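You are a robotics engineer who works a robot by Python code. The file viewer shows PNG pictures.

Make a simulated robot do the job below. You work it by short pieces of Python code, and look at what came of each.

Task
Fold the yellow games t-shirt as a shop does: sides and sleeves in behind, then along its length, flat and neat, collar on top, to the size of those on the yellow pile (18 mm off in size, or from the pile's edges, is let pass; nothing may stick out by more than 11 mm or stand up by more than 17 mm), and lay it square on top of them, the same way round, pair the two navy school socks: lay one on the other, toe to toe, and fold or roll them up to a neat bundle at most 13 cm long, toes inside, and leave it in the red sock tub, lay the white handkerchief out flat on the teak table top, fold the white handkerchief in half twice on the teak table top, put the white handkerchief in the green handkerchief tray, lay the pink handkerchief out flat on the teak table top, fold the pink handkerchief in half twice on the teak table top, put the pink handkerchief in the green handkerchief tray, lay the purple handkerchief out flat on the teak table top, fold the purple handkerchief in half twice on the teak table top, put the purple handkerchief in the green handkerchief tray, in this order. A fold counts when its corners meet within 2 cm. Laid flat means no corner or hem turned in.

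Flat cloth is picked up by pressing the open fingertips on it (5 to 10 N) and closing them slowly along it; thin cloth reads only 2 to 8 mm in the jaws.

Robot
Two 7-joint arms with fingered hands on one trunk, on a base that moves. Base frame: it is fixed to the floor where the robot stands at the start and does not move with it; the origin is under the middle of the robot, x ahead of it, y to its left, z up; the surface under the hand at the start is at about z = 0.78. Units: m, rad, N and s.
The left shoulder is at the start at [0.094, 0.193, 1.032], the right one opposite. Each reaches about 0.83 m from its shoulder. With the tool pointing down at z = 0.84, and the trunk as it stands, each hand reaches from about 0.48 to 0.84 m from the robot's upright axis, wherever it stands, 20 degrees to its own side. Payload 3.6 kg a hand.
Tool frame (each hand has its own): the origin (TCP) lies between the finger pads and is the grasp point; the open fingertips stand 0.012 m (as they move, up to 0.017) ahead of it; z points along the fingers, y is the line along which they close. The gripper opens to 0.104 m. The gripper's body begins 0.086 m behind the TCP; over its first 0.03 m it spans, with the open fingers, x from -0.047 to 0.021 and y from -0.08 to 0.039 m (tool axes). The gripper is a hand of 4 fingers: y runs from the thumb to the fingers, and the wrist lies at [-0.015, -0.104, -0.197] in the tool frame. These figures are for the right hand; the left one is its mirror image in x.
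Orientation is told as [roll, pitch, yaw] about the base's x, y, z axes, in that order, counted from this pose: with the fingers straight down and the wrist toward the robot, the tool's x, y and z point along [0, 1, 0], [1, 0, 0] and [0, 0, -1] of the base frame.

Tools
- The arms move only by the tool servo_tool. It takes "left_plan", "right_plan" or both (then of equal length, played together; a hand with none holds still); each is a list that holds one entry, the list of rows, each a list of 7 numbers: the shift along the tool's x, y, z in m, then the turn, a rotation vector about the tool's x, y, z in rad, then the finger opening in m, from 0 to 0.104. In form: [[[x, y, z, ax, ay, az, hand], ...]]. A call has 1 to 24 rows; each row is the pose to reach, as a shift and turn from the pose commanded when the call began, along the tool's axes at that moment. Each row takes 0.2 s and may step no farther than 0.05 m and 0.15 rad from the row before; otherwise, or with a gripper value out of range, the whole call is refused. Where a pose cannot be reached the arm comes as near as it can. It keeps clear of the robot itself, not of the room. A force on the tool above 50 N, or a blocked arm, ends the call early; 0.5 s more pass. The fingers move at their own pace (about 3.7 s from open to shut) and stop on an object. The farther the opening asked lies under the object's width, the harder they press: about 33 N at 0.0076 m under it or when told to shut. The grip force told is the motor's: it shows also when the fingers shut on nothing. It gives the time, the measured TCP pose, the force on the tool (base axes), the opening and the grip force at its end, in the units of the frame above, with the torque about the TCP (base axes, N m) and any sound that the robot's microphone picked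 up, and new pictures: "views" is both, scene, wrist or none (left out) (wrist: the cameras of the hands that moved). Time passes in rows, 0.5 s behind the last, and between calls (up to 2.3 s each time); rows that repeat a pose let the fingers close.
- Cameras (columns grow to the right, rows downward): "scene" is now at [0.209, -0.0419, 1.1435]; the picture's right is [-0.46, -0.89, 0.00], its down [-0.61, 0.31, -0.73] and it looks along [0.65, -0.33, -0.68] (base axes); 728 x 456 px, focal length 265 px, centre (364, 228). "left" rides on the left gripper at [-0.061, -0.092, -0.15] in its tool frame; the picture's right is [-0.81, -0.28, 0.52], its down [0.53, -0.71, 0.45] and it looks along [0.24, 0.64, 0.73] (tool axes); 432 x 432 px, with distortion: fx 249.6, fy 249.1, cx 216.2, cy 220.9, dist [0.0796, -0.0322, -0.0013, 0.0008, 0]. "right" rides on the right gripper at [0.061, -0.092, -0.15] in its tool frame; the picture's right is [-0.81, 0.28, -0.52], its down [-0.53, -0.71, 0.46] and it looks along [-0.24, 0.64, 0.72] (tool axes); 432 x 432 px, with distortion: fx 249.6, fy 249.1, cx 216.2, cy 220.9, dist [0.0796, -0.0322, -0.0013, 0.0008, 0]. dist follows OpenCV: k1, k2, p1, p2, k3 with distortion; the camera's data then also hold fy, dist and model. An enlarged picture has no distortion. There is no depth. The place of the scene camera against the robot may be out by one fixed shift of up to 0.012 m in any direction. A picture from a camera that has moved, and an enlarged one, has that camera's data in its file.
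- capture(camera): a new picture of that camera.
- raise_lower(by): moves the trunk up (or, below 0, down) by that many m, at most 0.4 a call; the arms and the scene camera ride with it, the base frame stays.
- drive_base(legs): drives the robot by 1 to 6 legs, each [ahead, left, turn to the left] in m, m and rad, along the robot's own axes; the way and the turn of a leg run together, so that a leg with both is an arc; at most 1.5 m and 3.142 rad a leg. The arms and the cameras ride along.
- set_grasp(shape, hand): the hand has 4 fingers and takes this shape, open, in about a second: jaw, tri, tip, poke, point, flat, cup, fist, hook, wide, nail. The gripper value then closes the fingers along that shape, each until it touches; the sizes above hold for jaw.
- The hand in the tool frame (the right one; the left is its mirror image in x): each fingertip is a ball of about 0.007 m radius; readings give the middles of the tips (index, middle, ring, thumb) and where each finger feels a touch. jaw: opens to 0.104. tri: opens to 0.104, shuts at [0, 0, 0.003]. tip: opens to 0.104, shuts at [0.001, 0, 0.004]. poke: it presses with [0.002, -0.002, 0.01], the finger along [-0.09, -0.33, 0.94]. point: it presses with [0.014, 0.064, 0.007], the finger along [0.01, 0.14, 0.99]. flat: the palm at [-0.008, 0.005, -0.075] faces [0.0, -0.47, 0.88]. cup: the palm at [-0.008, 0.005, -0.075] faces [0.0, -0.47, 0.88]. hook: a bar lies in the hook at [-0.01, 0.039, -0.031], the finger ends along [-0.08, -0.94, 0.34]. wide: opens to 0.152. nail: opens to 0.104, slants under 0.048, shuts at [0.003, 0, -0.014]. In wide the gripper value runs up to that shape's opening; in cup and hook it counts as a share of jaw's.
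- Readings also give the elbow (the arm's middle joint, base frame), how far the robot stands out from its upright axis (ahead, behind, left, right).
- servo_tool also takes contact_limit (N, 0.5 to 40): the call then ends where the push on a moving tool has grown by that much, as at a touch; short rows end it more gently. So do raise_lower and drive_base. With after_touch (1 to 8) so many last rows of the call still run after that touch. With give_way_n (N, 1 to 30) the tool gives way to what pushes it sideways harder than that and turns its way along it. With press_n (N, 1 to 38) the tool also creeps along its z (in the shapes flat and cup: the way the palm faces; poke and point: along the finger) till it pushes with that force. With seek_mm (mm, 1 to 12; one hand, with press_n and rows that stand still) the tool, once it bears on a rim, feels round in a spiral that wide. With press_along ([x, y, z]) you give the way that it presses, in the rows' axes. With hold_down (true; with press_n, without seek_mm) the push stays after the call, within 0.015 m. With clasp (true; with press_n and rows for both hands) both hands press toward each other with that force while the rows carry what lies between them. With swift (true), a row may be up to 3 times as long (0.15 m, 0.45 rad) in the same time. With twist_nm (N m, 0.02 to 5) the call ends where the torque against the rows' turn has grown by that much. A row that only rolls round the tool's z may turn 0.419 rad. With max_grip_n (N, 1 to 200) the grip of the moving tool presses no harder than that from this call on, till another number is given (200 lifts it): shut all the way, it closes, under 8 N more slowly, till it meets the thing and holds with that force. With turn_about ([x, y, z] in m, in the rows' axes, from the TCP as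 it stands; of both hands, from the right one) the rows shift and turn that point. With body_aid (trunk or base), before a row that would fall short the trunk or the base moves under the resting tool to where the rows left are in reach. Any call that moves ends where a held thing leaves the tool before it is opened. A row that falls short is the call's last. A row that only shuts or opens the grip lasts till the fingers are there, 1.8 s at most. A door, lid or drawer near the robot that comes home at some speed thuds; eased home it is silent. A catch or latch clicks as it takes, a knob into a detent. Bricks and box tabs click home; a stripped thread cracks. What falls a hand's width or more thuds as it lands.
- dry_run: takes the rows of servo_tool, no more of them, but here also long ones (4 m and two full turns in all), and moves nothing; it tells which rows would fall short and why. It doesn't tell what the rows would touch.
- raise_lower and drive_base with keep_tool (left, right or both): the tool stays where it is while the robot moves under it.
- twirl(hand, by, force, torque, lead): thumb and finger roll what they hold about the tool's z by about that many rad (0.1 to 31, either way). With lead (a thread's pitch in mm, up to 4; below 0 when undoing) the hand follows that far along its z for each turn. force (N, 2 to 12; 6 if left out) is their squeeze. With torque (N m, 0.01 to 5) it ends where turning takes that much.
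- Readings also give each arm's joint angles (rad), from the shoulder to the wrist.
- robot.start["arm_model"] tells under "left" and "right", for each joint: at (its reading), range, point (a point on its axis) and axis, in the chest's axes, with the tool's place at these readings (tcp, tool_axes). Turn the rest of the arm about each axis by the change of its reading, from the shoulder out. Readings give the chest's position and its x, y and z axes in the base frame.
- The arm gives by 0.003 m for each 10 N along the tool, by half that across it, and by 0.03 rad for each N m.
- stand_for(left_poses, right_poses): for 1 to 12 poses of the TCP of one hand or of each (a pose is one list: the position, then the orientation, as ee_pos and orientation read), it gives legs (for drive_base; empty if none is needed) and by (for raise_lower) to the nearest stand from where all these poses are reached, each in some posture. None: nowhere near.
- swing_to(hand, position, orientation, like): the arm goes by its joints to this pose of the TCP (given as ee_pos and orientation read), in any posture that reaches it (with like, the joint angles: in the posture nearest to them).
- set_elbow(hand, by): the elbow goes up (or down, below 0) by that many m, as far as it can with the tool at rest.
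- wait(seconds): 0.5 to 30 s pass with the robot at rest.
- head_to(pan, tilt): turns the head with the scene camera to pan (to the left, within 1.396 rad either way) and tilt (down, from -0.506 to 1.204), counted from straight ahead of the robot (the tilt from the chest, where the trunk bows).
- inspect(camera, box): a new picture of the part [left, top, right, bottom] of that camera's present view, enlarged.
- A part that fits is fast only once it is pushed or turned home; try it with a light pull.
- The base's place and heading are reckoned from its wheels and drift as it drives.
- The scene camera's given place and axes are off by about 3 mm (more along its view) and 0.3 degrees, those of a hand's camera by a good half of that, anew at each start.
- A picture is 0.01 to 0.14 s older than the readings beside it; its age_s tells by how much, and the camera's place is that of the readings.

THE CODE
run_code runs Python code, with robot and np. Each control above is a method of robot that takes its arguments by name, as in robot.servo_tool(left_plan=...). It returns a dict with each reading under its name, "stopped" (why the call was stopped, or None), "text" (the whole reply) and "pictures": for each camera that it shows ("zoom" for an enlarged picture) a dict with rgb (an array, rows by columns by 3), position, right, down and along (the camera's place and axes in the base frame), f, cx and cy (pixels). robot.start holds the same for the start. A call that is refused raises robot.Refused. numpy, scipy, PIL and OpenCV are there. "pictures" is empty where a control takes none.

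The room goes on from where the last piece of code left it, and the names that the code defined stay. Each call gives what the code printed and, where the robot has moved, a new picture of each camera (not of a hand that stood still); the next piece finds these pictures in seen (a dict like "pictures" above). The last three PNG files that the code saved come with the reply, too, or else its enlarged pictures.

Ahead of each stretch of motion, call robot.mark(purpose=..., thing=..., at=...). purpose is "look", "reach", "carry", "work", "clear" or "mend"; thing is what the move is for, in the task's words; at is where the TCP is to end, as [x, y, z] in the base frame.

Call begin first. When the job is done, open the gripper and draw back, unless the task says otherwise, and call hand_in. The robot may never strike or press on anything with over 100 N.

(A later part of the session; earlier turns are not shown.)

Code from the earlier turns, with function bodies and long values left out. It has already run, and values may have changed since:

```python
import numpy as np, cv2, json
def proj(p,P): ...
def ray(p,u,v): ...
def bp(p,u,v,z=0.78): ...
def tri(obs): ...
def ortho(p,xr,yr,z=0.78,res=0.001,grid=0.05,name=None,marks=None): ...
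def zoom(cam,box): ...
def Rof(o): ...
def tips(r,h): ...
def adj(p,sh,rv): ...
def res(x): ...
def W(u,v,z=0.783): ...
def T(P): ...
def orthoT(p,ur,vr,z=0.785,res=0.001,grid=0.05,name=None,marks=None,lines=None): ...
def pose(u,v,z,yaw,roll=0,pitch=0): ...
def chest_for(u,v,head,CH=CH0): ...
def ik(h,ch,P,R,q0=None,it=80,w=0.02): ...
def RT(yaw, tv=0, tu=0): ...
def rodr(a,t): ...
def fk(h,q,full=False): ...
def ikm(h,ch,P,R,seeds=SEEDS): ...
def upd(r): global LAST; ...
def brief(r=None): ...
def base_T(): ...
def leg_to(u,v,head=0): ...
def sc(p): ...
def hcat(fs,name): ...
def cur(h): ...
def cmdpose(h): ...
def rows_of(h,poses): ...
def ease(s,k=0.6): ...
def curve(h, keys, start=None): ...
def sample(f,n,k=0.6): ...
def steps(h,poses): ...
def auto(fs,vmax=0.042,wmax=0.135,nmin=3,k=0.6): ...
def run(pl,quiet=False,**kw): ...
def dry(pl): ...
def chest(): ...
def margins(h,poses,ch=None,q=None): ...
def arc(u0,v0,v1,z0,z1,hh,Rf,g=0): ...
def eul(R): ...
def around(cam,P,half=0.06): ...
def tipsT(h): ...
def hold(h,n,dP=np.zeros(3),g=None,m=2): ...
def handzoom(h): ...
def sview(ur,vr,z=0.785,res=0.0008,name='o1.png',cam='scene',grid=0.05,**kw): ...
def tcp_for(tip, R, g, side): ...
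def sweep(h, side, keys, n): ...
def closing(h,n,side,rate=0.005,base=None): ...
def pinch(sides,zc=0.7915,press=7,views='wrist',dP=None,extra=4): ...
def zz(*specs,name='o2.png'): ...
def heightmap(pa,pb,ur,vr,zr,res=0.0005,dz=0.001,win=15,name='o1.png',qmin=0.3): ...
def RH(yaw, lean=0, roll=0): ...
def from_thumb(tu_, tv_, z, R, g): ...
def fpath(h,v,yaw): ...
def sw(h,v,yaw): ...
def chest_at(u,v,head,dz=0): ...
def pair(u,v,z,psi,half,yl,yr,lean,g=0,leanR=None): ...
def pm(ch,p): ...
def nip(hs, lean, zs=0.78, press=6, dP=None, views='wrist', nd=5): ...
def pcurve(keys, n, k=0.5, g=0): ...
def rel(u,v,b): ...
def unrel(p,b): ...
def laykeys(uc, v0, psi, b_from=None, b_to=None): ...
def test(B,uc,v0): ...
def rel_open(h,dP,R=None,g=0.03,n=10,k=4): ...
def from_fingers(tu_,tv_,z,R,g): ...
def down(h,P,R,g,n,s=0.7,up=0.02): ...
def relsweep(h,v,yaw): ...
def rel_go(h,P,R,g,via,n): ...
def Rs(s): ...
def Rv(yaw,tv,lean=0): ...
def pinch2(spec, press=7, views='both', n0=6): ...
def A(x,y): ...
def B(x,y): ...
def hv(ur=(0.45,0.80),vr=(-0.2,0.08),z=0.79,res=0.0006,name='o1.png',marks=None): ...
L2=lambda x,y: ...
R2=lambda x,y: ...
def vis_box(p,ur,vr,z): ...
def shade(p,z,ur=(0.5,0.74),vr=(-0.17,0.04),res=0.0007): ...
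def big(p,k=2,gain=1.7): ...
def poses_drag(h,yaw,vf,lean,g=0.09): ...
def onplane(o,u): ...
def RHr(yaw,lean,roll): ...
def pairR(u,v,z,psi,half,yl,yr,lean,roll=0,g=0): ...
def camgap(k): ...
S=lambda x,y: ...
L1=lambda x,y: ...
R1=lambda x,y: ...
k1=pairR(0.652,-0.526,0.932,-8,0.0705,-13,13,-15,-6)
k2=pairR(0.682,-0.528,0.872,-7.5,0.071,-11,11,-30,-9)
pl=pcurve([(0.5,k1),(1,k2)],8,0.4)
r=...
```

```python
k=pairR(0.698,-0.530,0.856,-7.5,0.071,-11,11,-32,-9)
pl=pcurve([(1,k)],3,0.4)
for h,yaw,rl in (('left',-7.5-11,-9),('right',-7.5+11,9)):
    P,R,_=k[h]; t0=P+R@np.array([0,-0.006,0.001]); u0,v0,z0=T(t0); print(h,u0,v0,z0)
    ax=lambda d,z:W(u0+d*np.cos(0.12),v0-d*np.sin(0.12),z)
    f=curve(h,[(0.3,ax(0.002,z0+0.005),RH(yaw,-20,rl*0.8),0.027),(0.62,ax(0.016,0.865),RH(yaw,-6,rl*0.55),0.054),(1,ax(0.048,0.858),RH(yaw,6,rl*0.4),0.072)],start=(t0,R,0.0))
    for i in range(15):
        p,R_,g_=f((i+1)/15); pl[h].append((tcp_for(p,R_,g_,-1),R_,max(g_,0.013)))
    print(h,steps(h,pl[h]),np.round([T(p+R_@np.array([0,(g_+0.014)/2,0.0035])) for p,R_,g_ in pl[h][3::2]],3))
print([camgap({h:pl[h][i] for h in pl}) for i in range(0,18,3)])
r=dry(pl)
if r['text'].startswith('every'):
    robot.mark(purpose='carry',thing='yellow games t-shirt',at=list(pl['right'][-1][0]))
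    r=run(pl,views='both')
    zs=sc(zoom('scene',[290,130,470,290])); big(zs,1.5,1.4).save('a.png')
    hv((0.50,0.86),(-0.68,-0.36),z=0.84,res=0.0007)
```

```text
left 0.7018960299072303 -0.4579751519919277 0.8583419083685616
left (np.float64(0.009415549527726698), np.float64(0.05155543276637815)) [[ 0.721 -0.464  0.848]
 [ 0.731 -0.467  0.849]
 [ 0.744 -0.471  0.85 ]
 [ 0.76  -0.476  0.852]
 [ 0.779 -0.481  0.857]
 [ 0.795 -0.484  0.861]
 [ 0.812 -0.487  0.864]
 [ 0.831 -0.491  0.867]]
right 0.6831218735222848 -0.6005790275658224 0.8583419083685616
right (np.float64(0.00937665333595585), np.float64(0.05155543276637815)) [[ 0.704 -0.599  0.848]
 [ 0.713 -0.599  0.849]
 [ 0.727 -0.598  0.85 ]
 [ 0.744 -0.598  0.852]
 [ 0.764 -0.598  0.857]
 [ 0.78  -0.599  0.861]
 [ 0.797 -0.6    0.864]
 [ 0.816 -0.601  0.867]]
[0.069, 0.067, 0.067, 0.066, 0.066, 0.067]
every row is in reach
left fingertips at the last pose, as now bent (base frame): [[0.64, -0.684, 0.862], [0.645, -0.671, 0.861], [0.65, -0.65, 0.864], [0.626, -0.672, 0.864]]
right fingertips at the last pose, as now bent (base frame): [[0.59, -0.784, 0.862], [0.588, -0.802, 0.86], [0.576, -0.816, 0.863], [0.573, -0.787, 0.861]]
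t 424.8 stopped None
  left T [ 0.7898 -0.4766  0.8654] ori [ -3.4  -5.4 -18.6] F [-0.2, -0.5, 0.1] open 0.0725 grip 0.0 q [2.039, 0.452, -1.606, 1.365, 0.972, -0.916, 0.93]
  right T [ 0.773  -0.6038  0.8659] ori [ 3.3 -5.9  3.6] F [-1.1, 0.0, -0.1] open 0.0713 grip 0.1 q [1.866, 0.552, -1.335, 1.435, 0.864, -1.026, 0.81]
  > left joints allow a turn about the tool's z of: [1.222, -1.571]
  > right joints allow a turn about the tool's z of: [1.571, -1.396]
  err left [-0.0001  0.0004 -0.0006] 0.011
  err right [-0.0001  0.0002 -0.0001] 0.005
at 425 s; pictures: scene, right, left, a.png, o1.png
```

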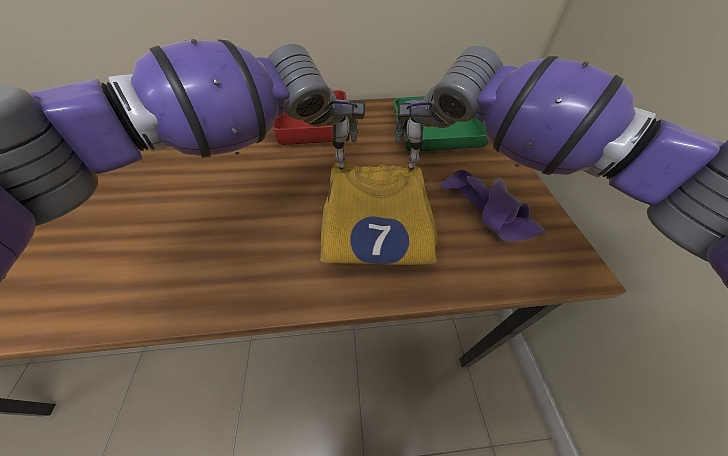

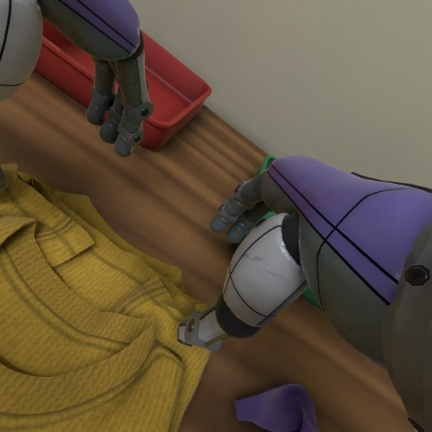

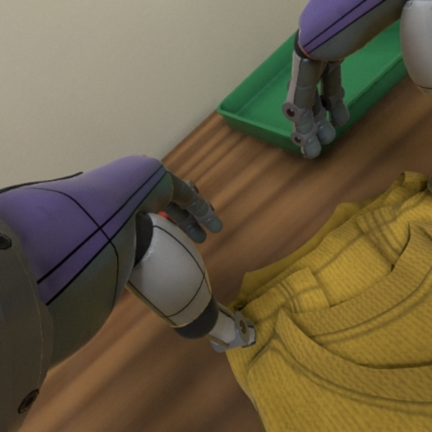

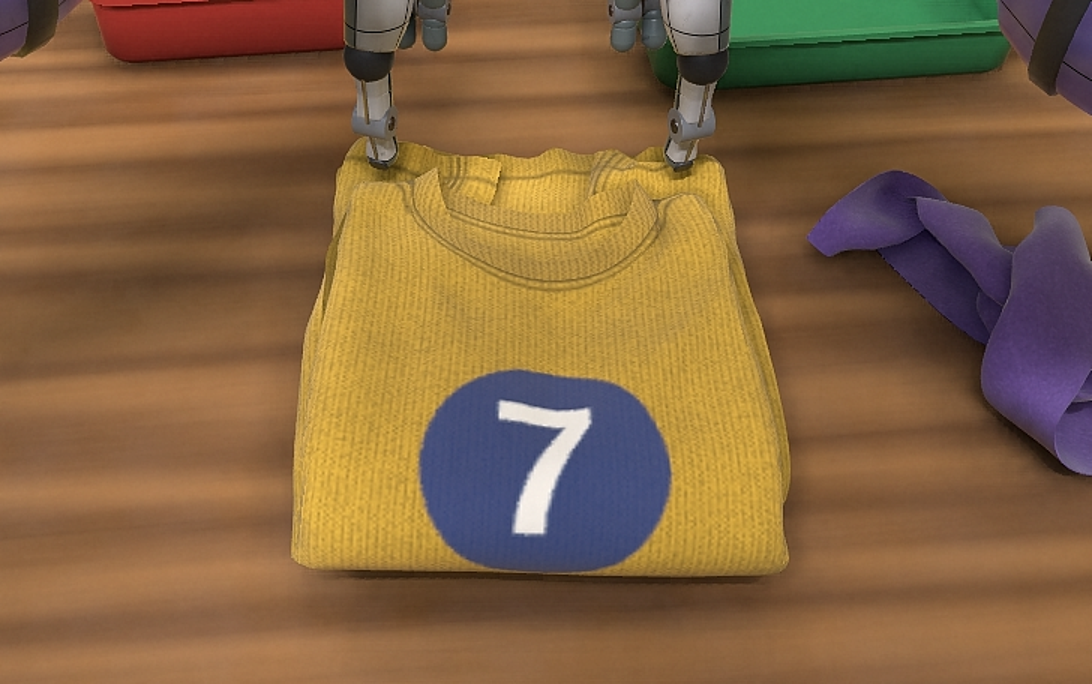

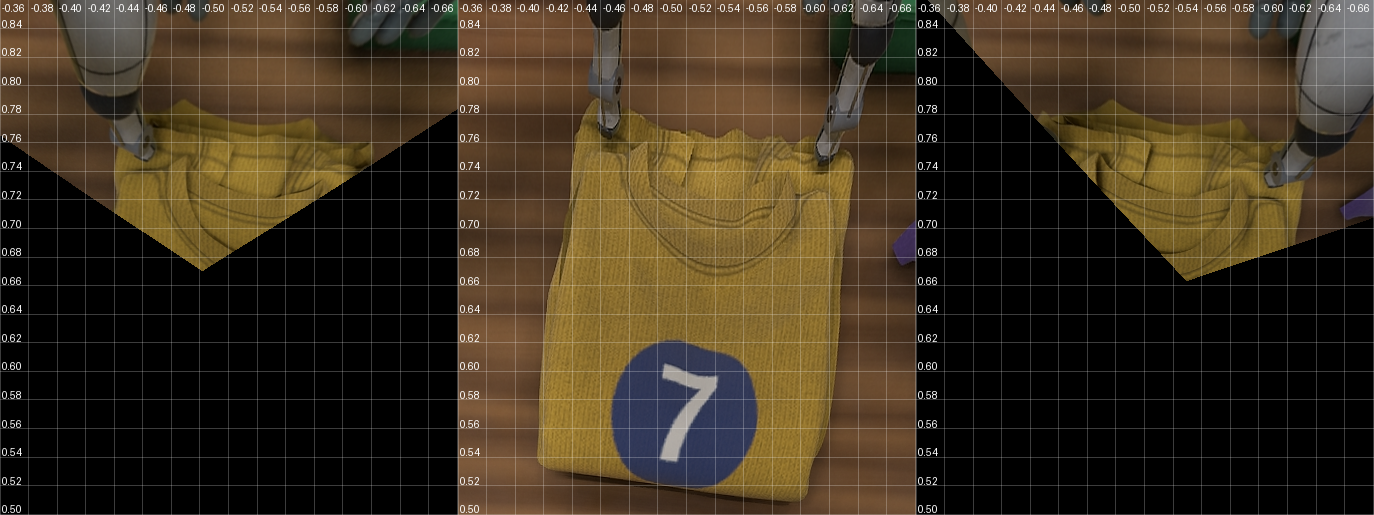

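```python
pl={}
for h,yaw,rl,(ut,vt) in (('left',-18.5,-3.5,(0.714,-0.453)),('right',3.5,3.5,(0.691,-0.594))):
    P,R=cur(h); g=0.072; t0=P+R@np.array([0,-(g+0.014)/2,0.0035]); print(T(t0))
    Rg=RH(yaw,14,rl)
    f=curve(h,[(0.2,t0+W(-0.004,0,0.016),RH(yaw,9,rl),g),(0.42,W(ut-0.002,vt,0.872),Rg,g),(0.66,W(ut,vt,0.8435),Rg,g),(0.72,W(ut+0.003,vt,0.8425),Rg,g),(1,W(ut+0.026,vt-0.004,0.8425),Rg,g)],start=(t0,R,g))
    pl[h]=[]
    for i in range(15):
        p,R_,g_=f((i+1)/15); pl[h].append((tcp_for(p,R_,g_,-1),R_,g_))
r=dry(pl)
if r['text'].startswith('every'):
    robot.mark(purpose='work',thing='yellow games t-shirt',at=list(pl['right'][-1][0]))
    r=run(pl,views='both')
    zs=sc(zoom('scene',[290,130,470,290])); big(zs,1.5,1.4).save('a.png')
    hv((0.50,0.86),(-0.68,-0.36),z=0.84,res=0.0007)
    print(np.round(tipsT('left'),4),np.round(tipsT('right'),4))
```

```text
[ 0.74942526 -0.46321713  0.85788546]
[ 0.73069774 -0.60623466  0.85800323]
every row is in reach
left fingertips at the last pose, as now bent (base frame): [[0.656, -0.691, 0.864], [0.665, -0.677, 0.863], [0.675, -0.663, 0.866], [0.589, -0.639, 0.843]]
right fingertips at the last pose, as now bent (base frame): [[0.611, -0.781, 0.863], [0.609, -0.797, 0.862], [0.604, -0.814, 0.865], [0.528, -0.769, 0.843]]
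t 428.2 stopped None
  left T [ 0.7796 -0.4702  0.8569] ori [ -3.8 -14.4 -18.4] F [0.0, -0.3, 0.2] open 0.0722 grip 0.1 q [1.988, 0.553, -1.632, 1.557, 0.668, -0.853, 1.175]
  right T [ 0.7581 -0.5963  0.8562] ori [  3.6 -13.8   3.3] F [-1.3, 0.4, 0.4] open 0.0719 grip 0.0 q [1.782, 0.627, -1.337, 1.62, 0.625, -0.972, 0.998]
  > left joints allow a turn about the tool's z of: [0.524, -1.92]
  > right joints allow a turn about the tool's z of: [2.094, -1.745]
  err left [ 0.0007 -0.0004  0.0006] 0.008
  err right [ 0.0003 -0.0006 -0.0001] 0.005
[[ 0.8179 -0.4892  0.8635]
 [ 0.8237 -0.4736  0.8624]
 [ 0.8284 -0.4571  0.8669]
 [ 0.7414 -0.4573  0.8427]] [[ 0.7995 -0.5877  0.8629]
 [ 0.8016 -0.6042  0.8622]
 [ 0.8018 -0.6217  0.8653]
 [ 0.7168 -0.5981  0.8436]]
at 428 s; pictures: scene, right, left, a.png, o1.png
```

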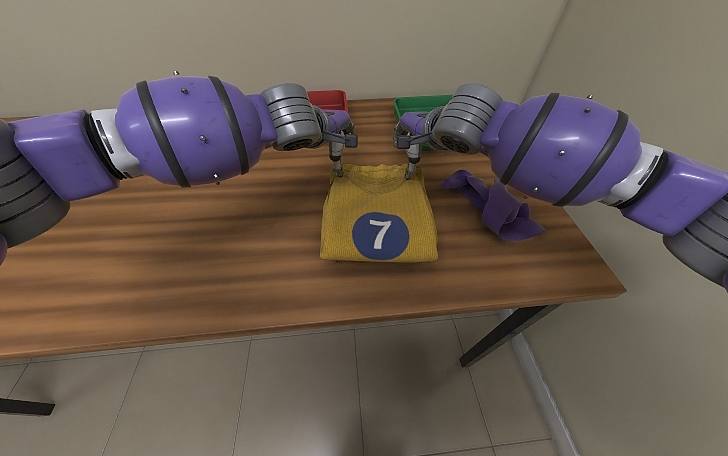

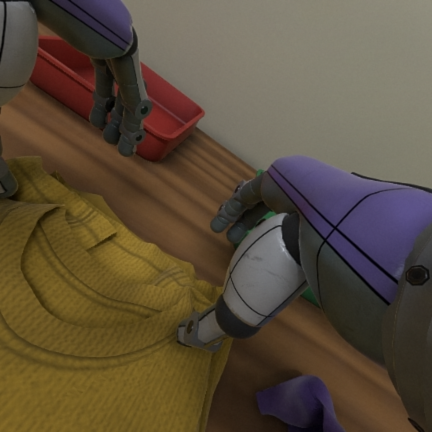

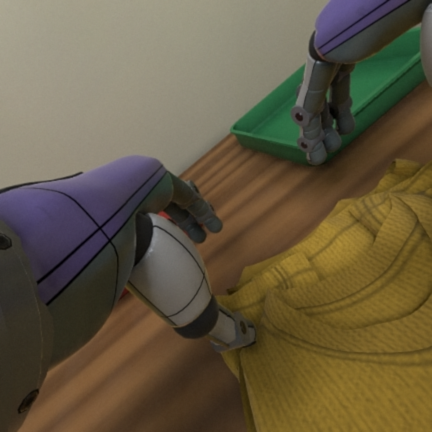

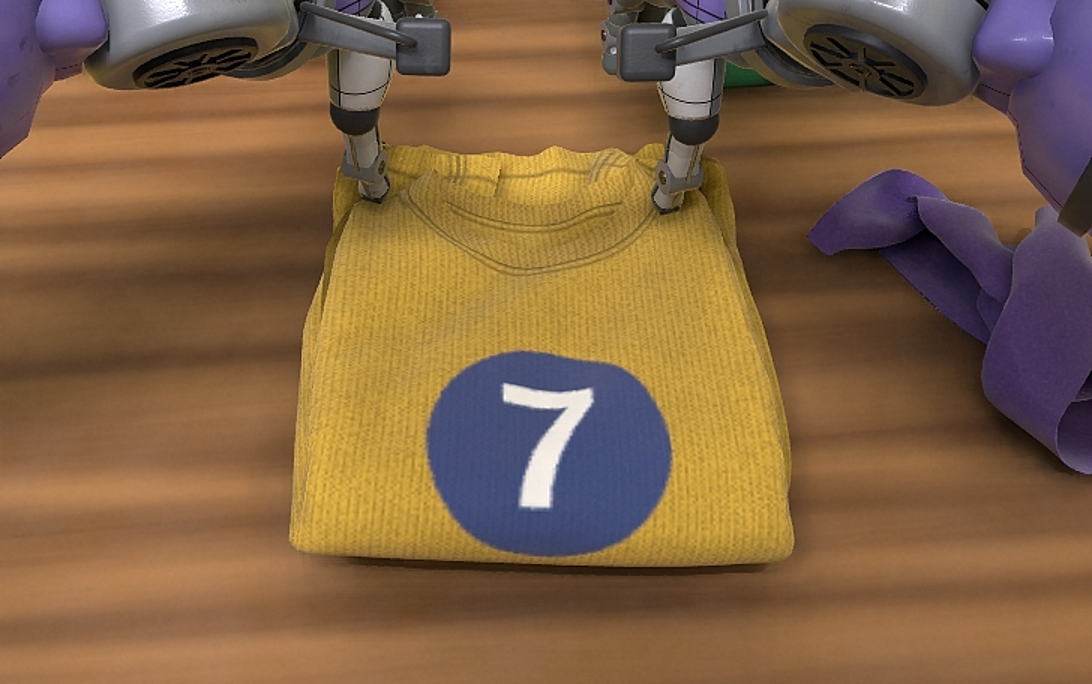

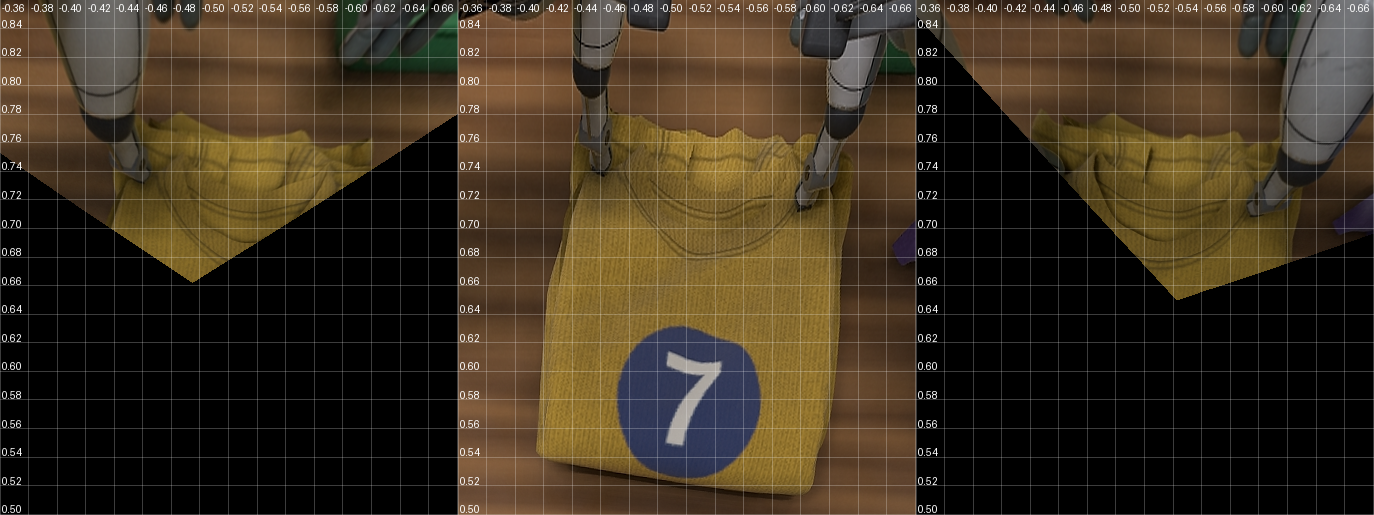

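```python
zr=zoom('right',[90,230,250,390]); zl=zoom('left',[200,230,360,390]); zr2=zoom('right',[0,140,140,280]); zl2=zoom('left',[302,140,432,290])
big(zr,1.5,1.7).save('t0.png'); big(zl2,1.5,1.7).save('t1.png'); hcat(['t0.png','t1.png'],'b.png')
big(zl,1.5,1.7).save('t0.png'); big(zr2,1.5,1.7).save('t1.png'); hcat(['t0.png','t1.png'],'c.png')
zs=sc(zoom('scene',[325,152,430,205])); big(zs,2,1.5).save('a.png')
```

```text
at 428 s; pictures: b.png, c.png, a.png
```

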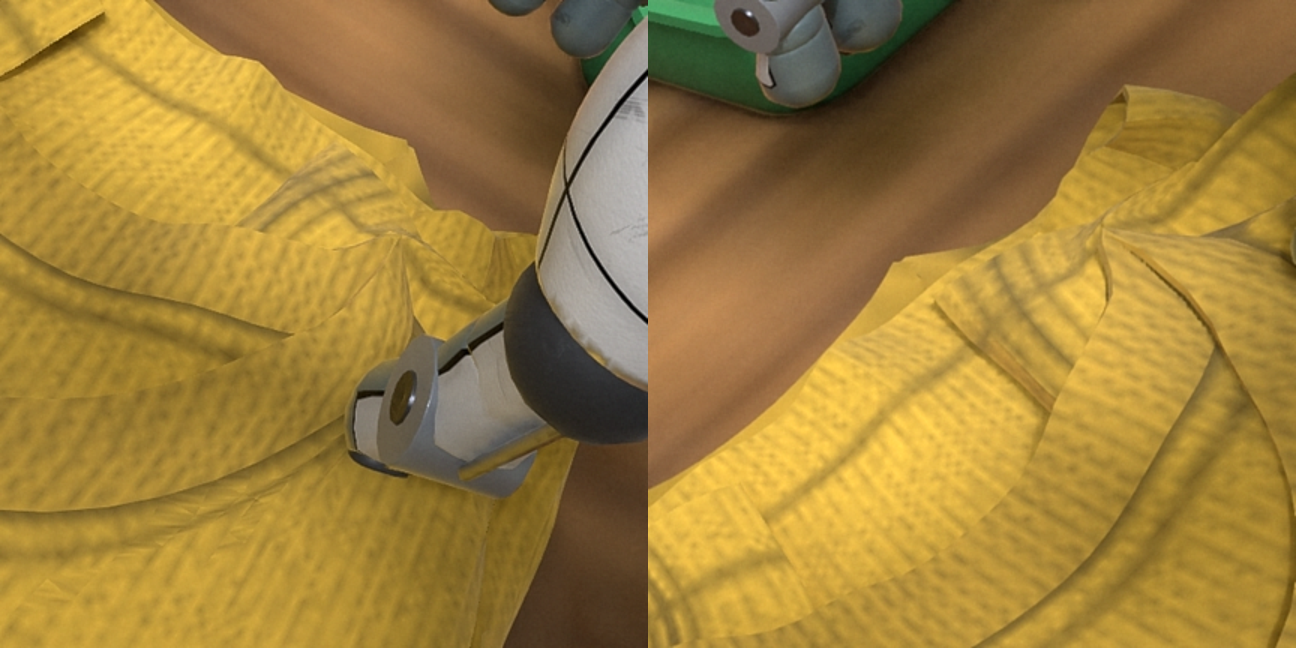

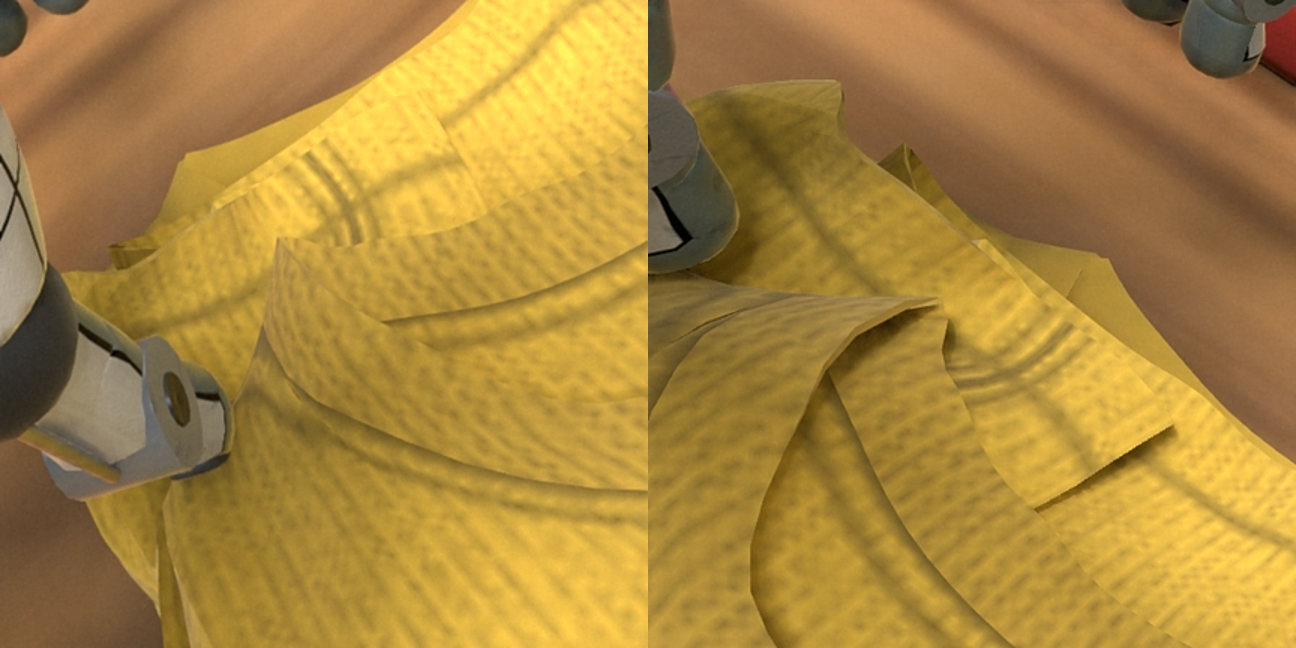

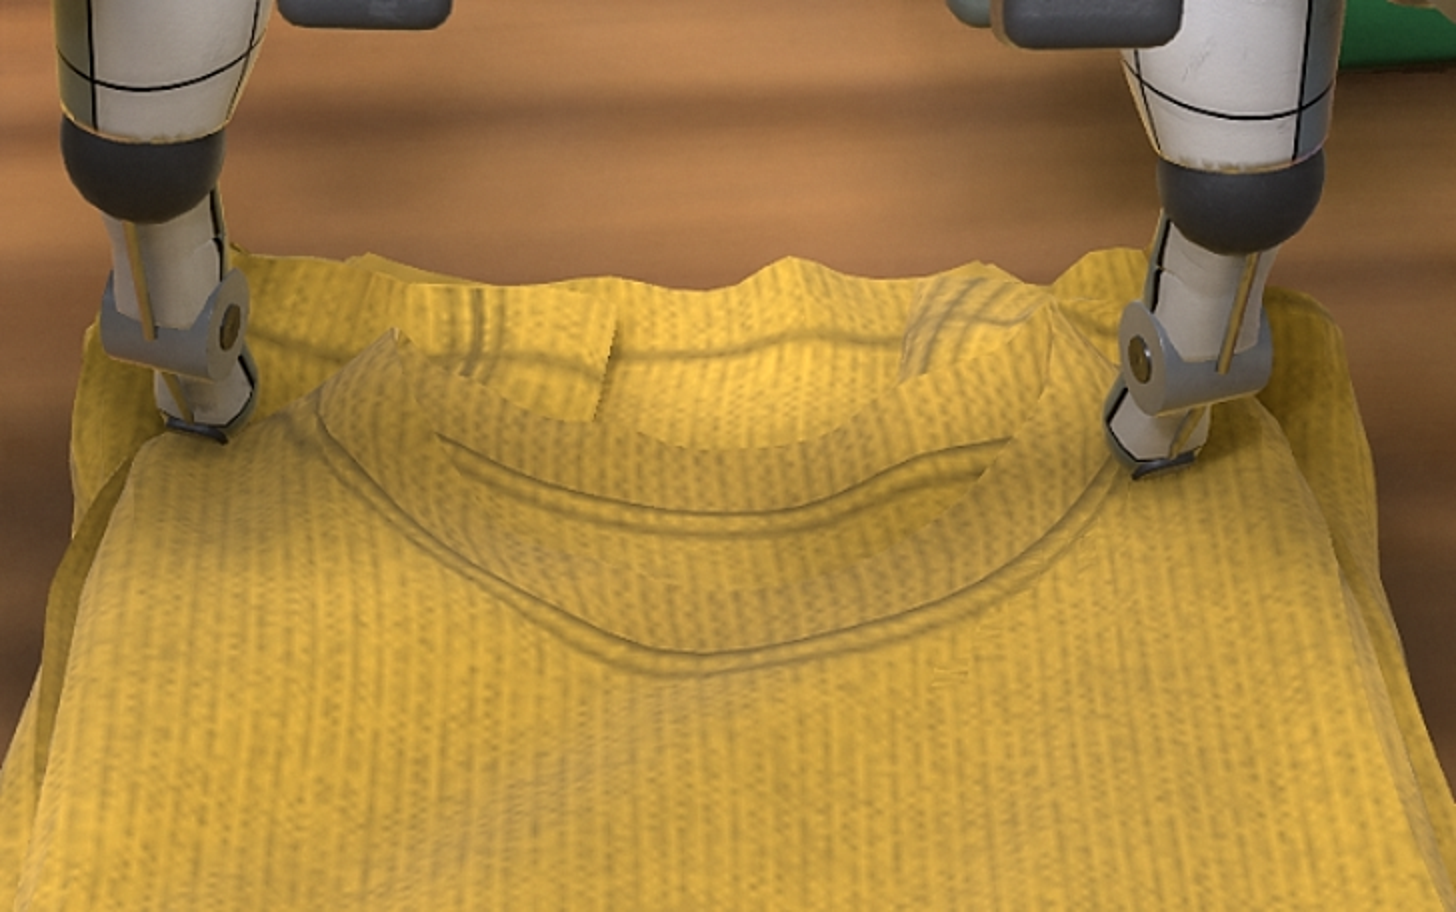

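```python
S=lambda x,y:(zs,x/2,y/2); R1=lambda x,y:(zr,x/1.5,y/1.5); L2=lambda x,y:(zl2,(x-648)/1.5,y/1.5); L1=lambda x,y:(zl,x/1.5,y/1.5); R2=lambda x,y:(zr2,(x-648)/1.5,y/1.5)
for n,obs in dict(ltip=[S(395,330),L1(278,238),R2(940,298)],rtip=[S(1053,300),R1(398,235),L2(1105,232)],lflap=[S(615,305),L1(425,90),R2(1173,425)],lsh=[S(137,452),L1(170,485)],lneck=[S(315,398),L1(264,335)],pileL=[L1(186,153),R2(1102,256)],pileR=[R1(406,138),L2(893,262)],rflap=[R1(332,147),L2(935,300)],hemmid=[S(790,257),R1(255,60),L2(838,340)],lhem=[S(365,254),L1(110,247),R2(905,145)]).items():
    X,e=tri(obs); print(n,np.round(T(X),4),np.round(e,4))
```

```text
ltip [ 0.7505 -0.489   0.846 ] [0.0012 0.0017 0.0007]
rtip [ 0.7434 -0.5882  0.8458] [0.0038 0.0011 0.0029]
lflap [ 0.7557 -0.5241  0.8424] [0.0018 0.002  0.0009]
lsh [ 0.7359 -0.4499  0.839 ] [0.0014 0.0014]
lneck [ 0.7385 -0.4762  0.8455] [0. 0.]
pileL [ 0.806  -0.488   0.8159] [0.0006 0.0006]
pileR [ 0.7941 -0.5887  0.8128] [0.0009 0.0009]
rflap [ 0.764  -0.572   0.8321] [0.0005 0.0005]
hemmid [ 0.7606 -0.5512  0.846 ] [0.0018 0.0003 0.0015]
lhem [ 0.7514 -0.4774  0.8652] [0.0086 0.0099 0.0023]
at 428 s; pictures: none, as the robot has not moved
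```

```python
pl={}
for h,yaw,rl,(uf,vf) in (('left',-17,-9,(0.762,-0.468)),('right',4,9,(0.752,-0.597))):
    P,R=cur(h); g=0.072; t0=P+R@np.array([0,(g+0.014)/2,0.0035])
    f=curve(h,[(0.3,t0+W(-0.008,0,0.014),RH(yaw,2,rl*0.6),0.066),(0.7,W(uf+0.012,vf,0.860),RH(yaw,-18,rl*0.9),0.05),(1,W(uf,vf,0.846),RH(yaw,-28,rl),0.042)],start=(t0,R,g))
    pl[h]=[]
    for i in range(10):
        p,R_,g_=f(ease((i+1)/10,0.3)); pl[h].append((tcp_for(p,R_,g_,1),R_,g_))
print([steps(h,p) for h,p in pl.items()],[camgap({h:pl[h][i] for h in pl}) for i in range(0,10,3)])
r=dry(pl)
if r['text'].startswith('every'):
    robot.mark(purpose='reach',thing='yellow games t-shirt',at=list(pl['right'][-1][0]))
    r=run(pl,views='both')
    zr=zoom('right',[130,180,290,340]); zl=zoom('left',[142,180,302,340]); zr2=zoom('right',[0,60,160,220]); zl2=zoom('left',[272,60,432,220])
    big(zr,1.5,1.7).save('t0.png'); big(zl2,1.5,1.7).save('t1.png'); hcat(['t0.png','t1.png'],'b.png')
    big(zl,1.5,1.7).save('t0.png'); big(zr2,1.5,1.7).save('t1.png'); hcat(['t0.png','t1.png'],'c.png')
    zs=sc(zoom('scene',[325,152,430,205])); big(zs,2,1.5).save('a.png')
    print(np.round(tipsT('left'),4),np.round(tipsT('right'),4))
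```

```text
[(np.float64(0.011851361210089197), np.float64(0.10244849954108845)), (np.float64(0.008369754373102476), np.float64(0.10244849954108837))] [0.072, 0.069, 0.077, 0.069]
every row is in reach
left fingertips at the last pose, as now bent (base frame): [[0.616, -0.668, 0.839], [0.624, -0.653, 0.837], [0.634, -0.638, 0.838], [0.554, -0.621, 0.88]]
right fingertips at the last pose, as now bent (base frame): [[0.577, -0.774, 0.84], [0.573, -0.79, 0.837], [0.57, -0.807, 0.838], [0.501, -0.764, 0.88]]
t 430.8 stopped None
  left T [ 0.7401 -0.4606  0.8615] ori [ -9.   27.7 -17.1] F [0.2, -0.2, 0.4] open 0.0422 grip 0.1 q [2.08, 0.258, -1.552, 0.894, 1.569, -1.337, 0.531]
  right T [ 0.729  -0.5991  0.8619] ori [ 8.9 27.8  4.2] F [-0.8, 0.1, 0.3] open 0.0433 grip 0.1 q [1.979, 0.307, -1.302, 0.892, 1.372, -1.447, 0.45]
  > left joints allow a turn about the tool's z of: [0.698, -0.873]
  > right joints allow a turn about the tool's z of: [0.873, -0.698]
  err left [ 0.0001  0.0001 -0.0007] 0.006
  err right [-0.      0.     -0.0003] 0.006
[[ 0.7602 -0.4745  0.8456]
 [ 0.7644 -0.4569  0.8433]
 [ 0.7701 -0.4415  0.8439]
 [ 0.7141 -0.4526  0.8727]] [[ 0.7519 -0.5906  0.8467]
 [ 0.7514 -0.6075  0.8435]
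 [ 0.7551 -0.6258  0.845 ]
 [ 0.7027 -0.6004  0.873 ]]
at 431 s; pictures: scene, right, left, b.png, c.png, a.png
```

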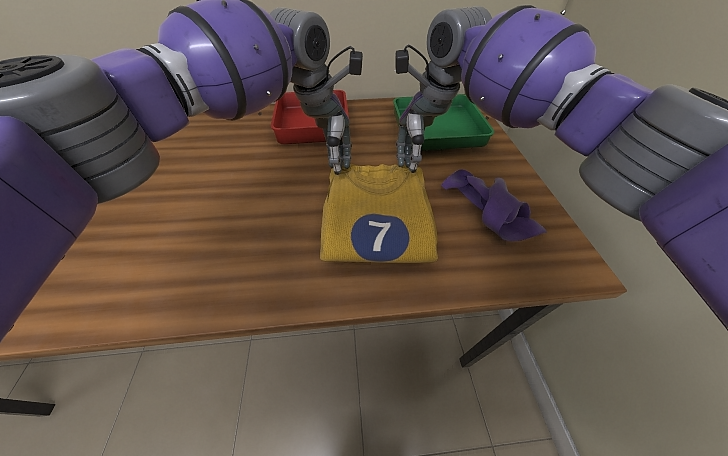

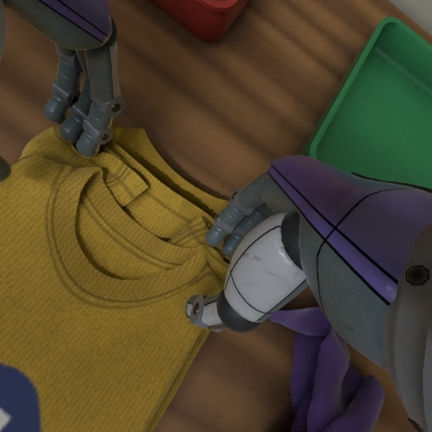

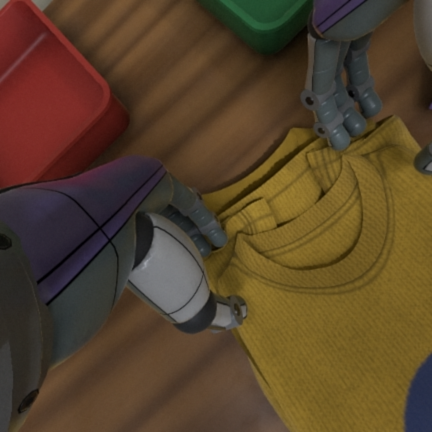

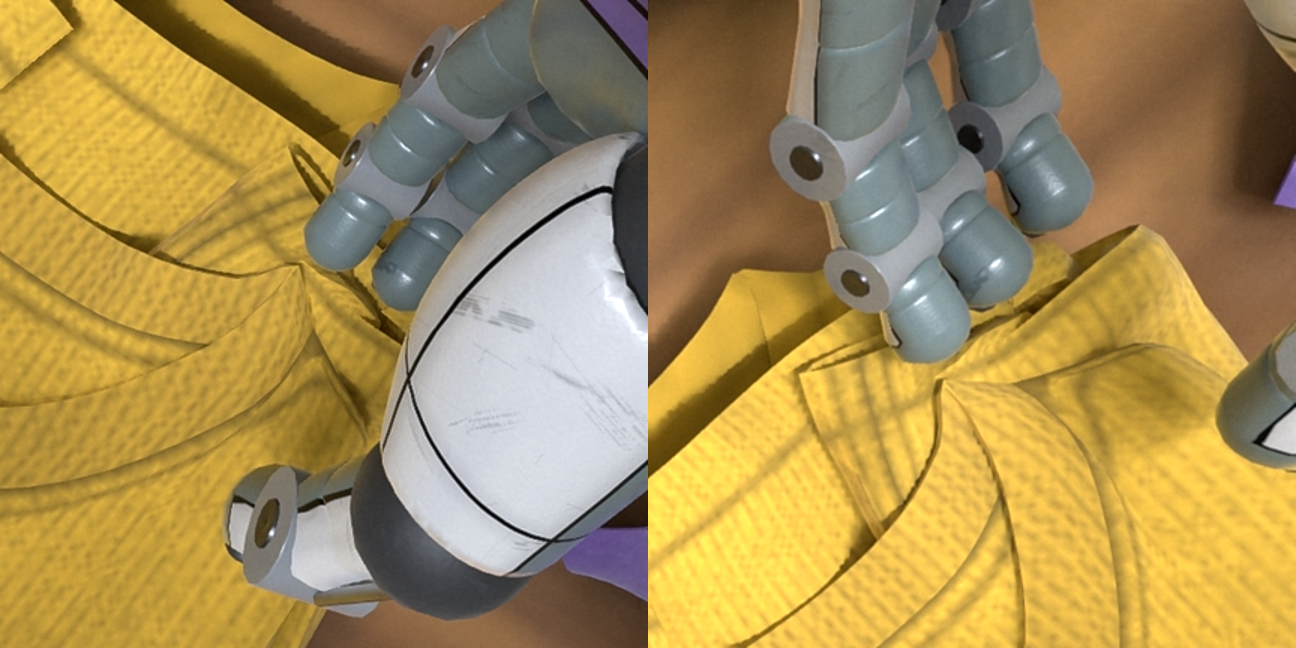

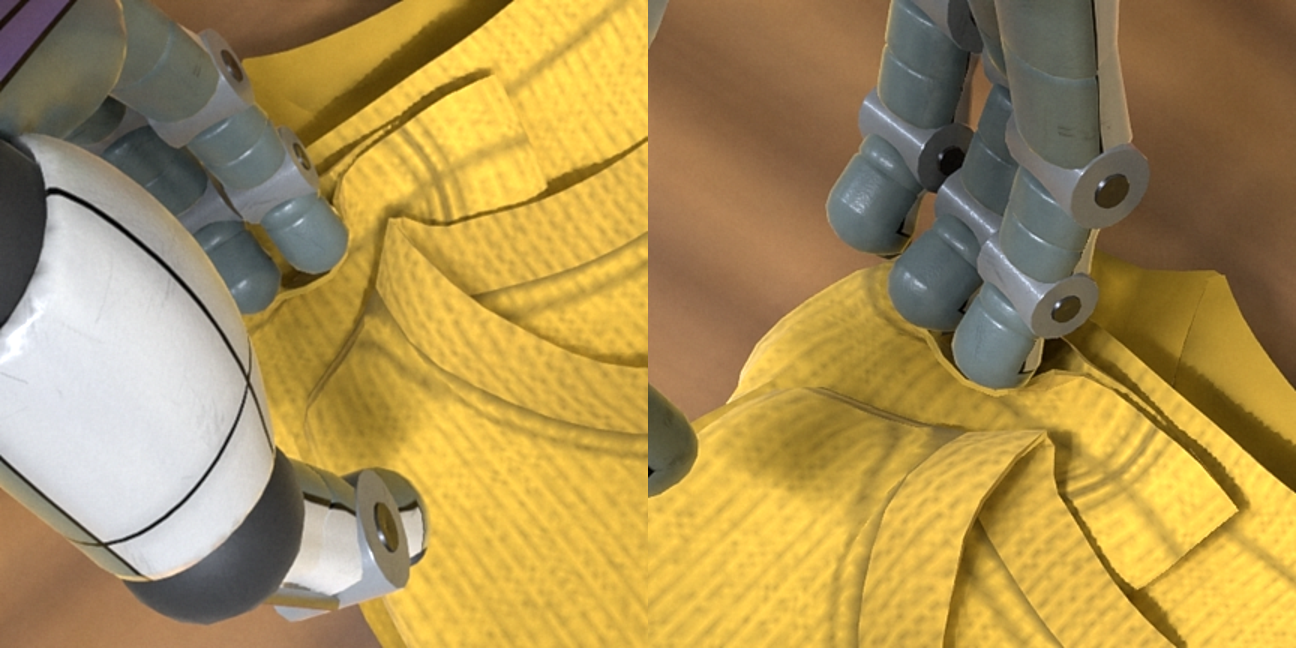

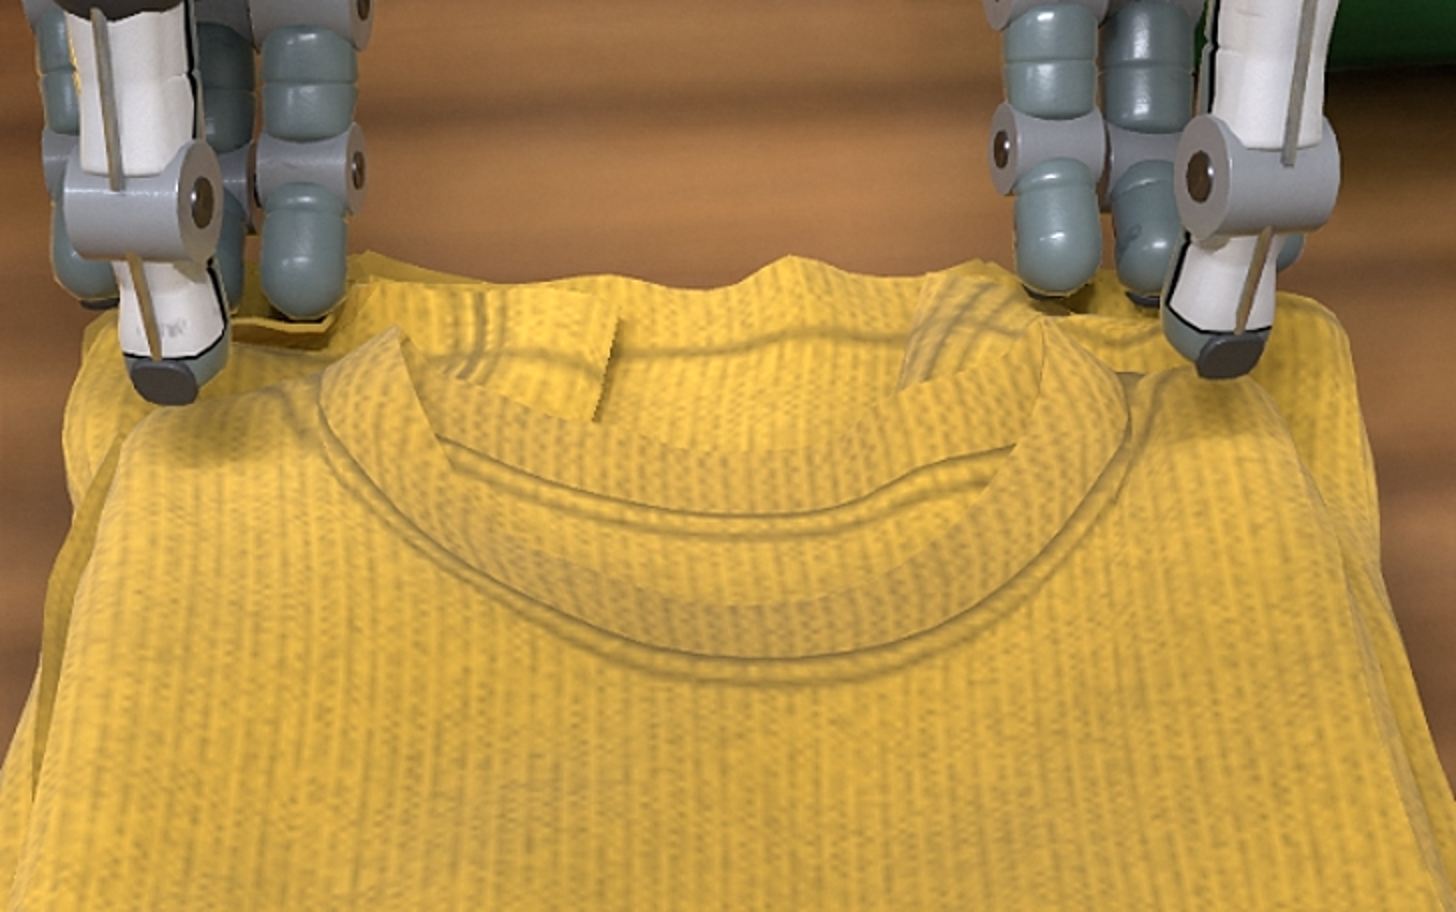

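```python
for n,obs in dict(ltip=[L1(392,218),R2(1045,432)],lneck=[L1(375,295),R2(965,432)],lsh=[L1(313,392),R2(820,388)],lflapedge=[L1(335,272),R2(1000,393)],rtip=[R1(303,265),L2(945,380)],rneck=[R1(315,333),L2(1018,384)],rsh=[R1(365,432),L2(1135,345)],rflapc=[R1(290,145),L2(800,373)],rhemc=[L2(1140,228),S(1320,300)]).items():
    X,e=tri(obs); print(n,np.round(T(X),4),np.round(e,4))
```

```text
ltip [ 0.7538 -0.489   0.8456] [0.0005 0.0005]
lneck [ 0.7462 -0.4761  0.8414] [0.001 0.001]
lsh [ 0.7395 -0.4553  0.8482] [0.0003 0.0003]
lflapedge [ 0.7573 -0.4722  0.8307] [0.0016 0.0016]
rtip [ 0.7435 -0.5876  0.8424] [0.001 0.001]
rneck [ 0.7338 -0.597   0.8389] [0.0007 0.0007]
rsh [ 0.7231 -0.616   0.8379] [0.0006 0.0006]
rflapc [ 0.7644 -0.5734  0.8369] [0.0008 0.0008]
rhemc [ 0.7383 -0.6296  0.8476] [0.0022 0.0022]
at 431 s; pictures: none, as the robot has not moved
```

```python
pl={}
for h,yaw,rl,(uf,vf,zf) in (('left',-15,-9,(0.7535,-0.461,0.839)),('right',0,9,(0.742,-0.603,0.8365))):
    P,R=cur(h); g=0.042; t0=P+R@np.array([0,(g+0.014)/2,0.0035]); Rg=RH(yaw,-29,rl)
    f=curve(h,[(0.22,t0+W(0.001,0,0.012),R,g),(0.42,W(uf+0.001,vf,0.858),Rg,g),(0.68,W(uf,vf,zf),Rg,g),(1,W(uf-0.021,vf+0.002,zf),Rg,g-0.008)],start=(t0,R,g))
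    pl[h]=[]
    for i in range(13):
        p,R_,g_=f((i+1)/13); pl[h].append((tcp_for(p,R_,g_,1),R_,g_))
print([camgap({h:pl[h][i] for h in pl}) for i in range(0,13,3)])
r=dry(pl)
if r['text'].startswith('every'):
    r=run(pl,views='both')
    def four(zrb=[130,180,290,340],zr2b=[0,60,160,220],gain=1.7):
        global zr,zl,zr2,zl2
        mir=lambda b:[432-b[2],b[1],432-b[0],b[3]]
        zr=zoom('right',zrb); zl=zoom('left',mir(zrb)); zr2=zoom('right',zr2b); zl2=zoom('left',mir(zr2b))
        big(zr,1.5,gain).save('t0.png'); big(zl2,1.5,gain).save('t1.png'); hcat(['t0.png','t1.png'],'b.png')
        big(zl,1.5,gain).save('t0.png'); big(zr2,1.5,gain).save('t1.png'); hcat(['t0.png','t1.png'],'c.png')
    four()
    zs=sc(zoom('scene',[325,152,430,205])); big(zs,1.6,1.5).save('a.png')
    print(np.round(tipsT('left'),4),np.round(tipsT('right'),4))
```

```text
[0.069, 0.073, 0.078, 0.077, 0.077]
every row is in reach
left fingertips at the last pose, as now bent (base frame): [[0.582, -0.646, 0.838], [0.589, -0.631, 0.835], [0.599, -0.616, 0.836], [0.542, -0.615, 0.866]]
right fingertips at the last pose, as now bent (base frame): [[0.537, -0.768, 0.835], [0.532, -0.783, 0.833], [0.528, -0.801, 0.833], [0.488, -0.76, 0.863]]
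t 433.9 stopped None
  left T [ 0.7135 -0.4533  0.8539] ori [ -8.8  29.2 -14.8] F [0.6, -0.2, 0.4] open 0.034 grip 0.2 q [2.061, 0.351, -1.55, 1.091, 1.536, -1.349, 0.677]
  right T [ 0.7022 -0.6014  0.8513] ori [ 9.1 29.1  0. ] F [0.2, -0.1, 0.7] open 0.0354 grip 0.1 q [1.946, 0.412, -1.328, 1.1, 1.377, -1.45, 0.63]
  > left joints allow a turn about the tool's z of: [1.047, -1.047]
  > right joints allow a turn about the tool's z of: [1.047, -1.047]
  err left [-0.0005  0.0001  0.0002] 0.005
  err right [0.0005 0.0001 0.0001] 0.003
[[ 0.7308 -0.4647  0.8396]
 [ 0.7345 -0.4486  0.8379]
 [ 0.7385 -0.4312  0.8384]
 [ 0.6906 -0.4481  0.8643]] [[ 0.7217 -0.5955  0.8372]
 [ 0.7211 -0.6119  0.8361]
 [ 0.721  -0.6291  0.8353]
 [ 0.6787 -0.6008  0.861 ]]
at 434 s; pictures: scene, right, left, b.png, c.png, a.png
```

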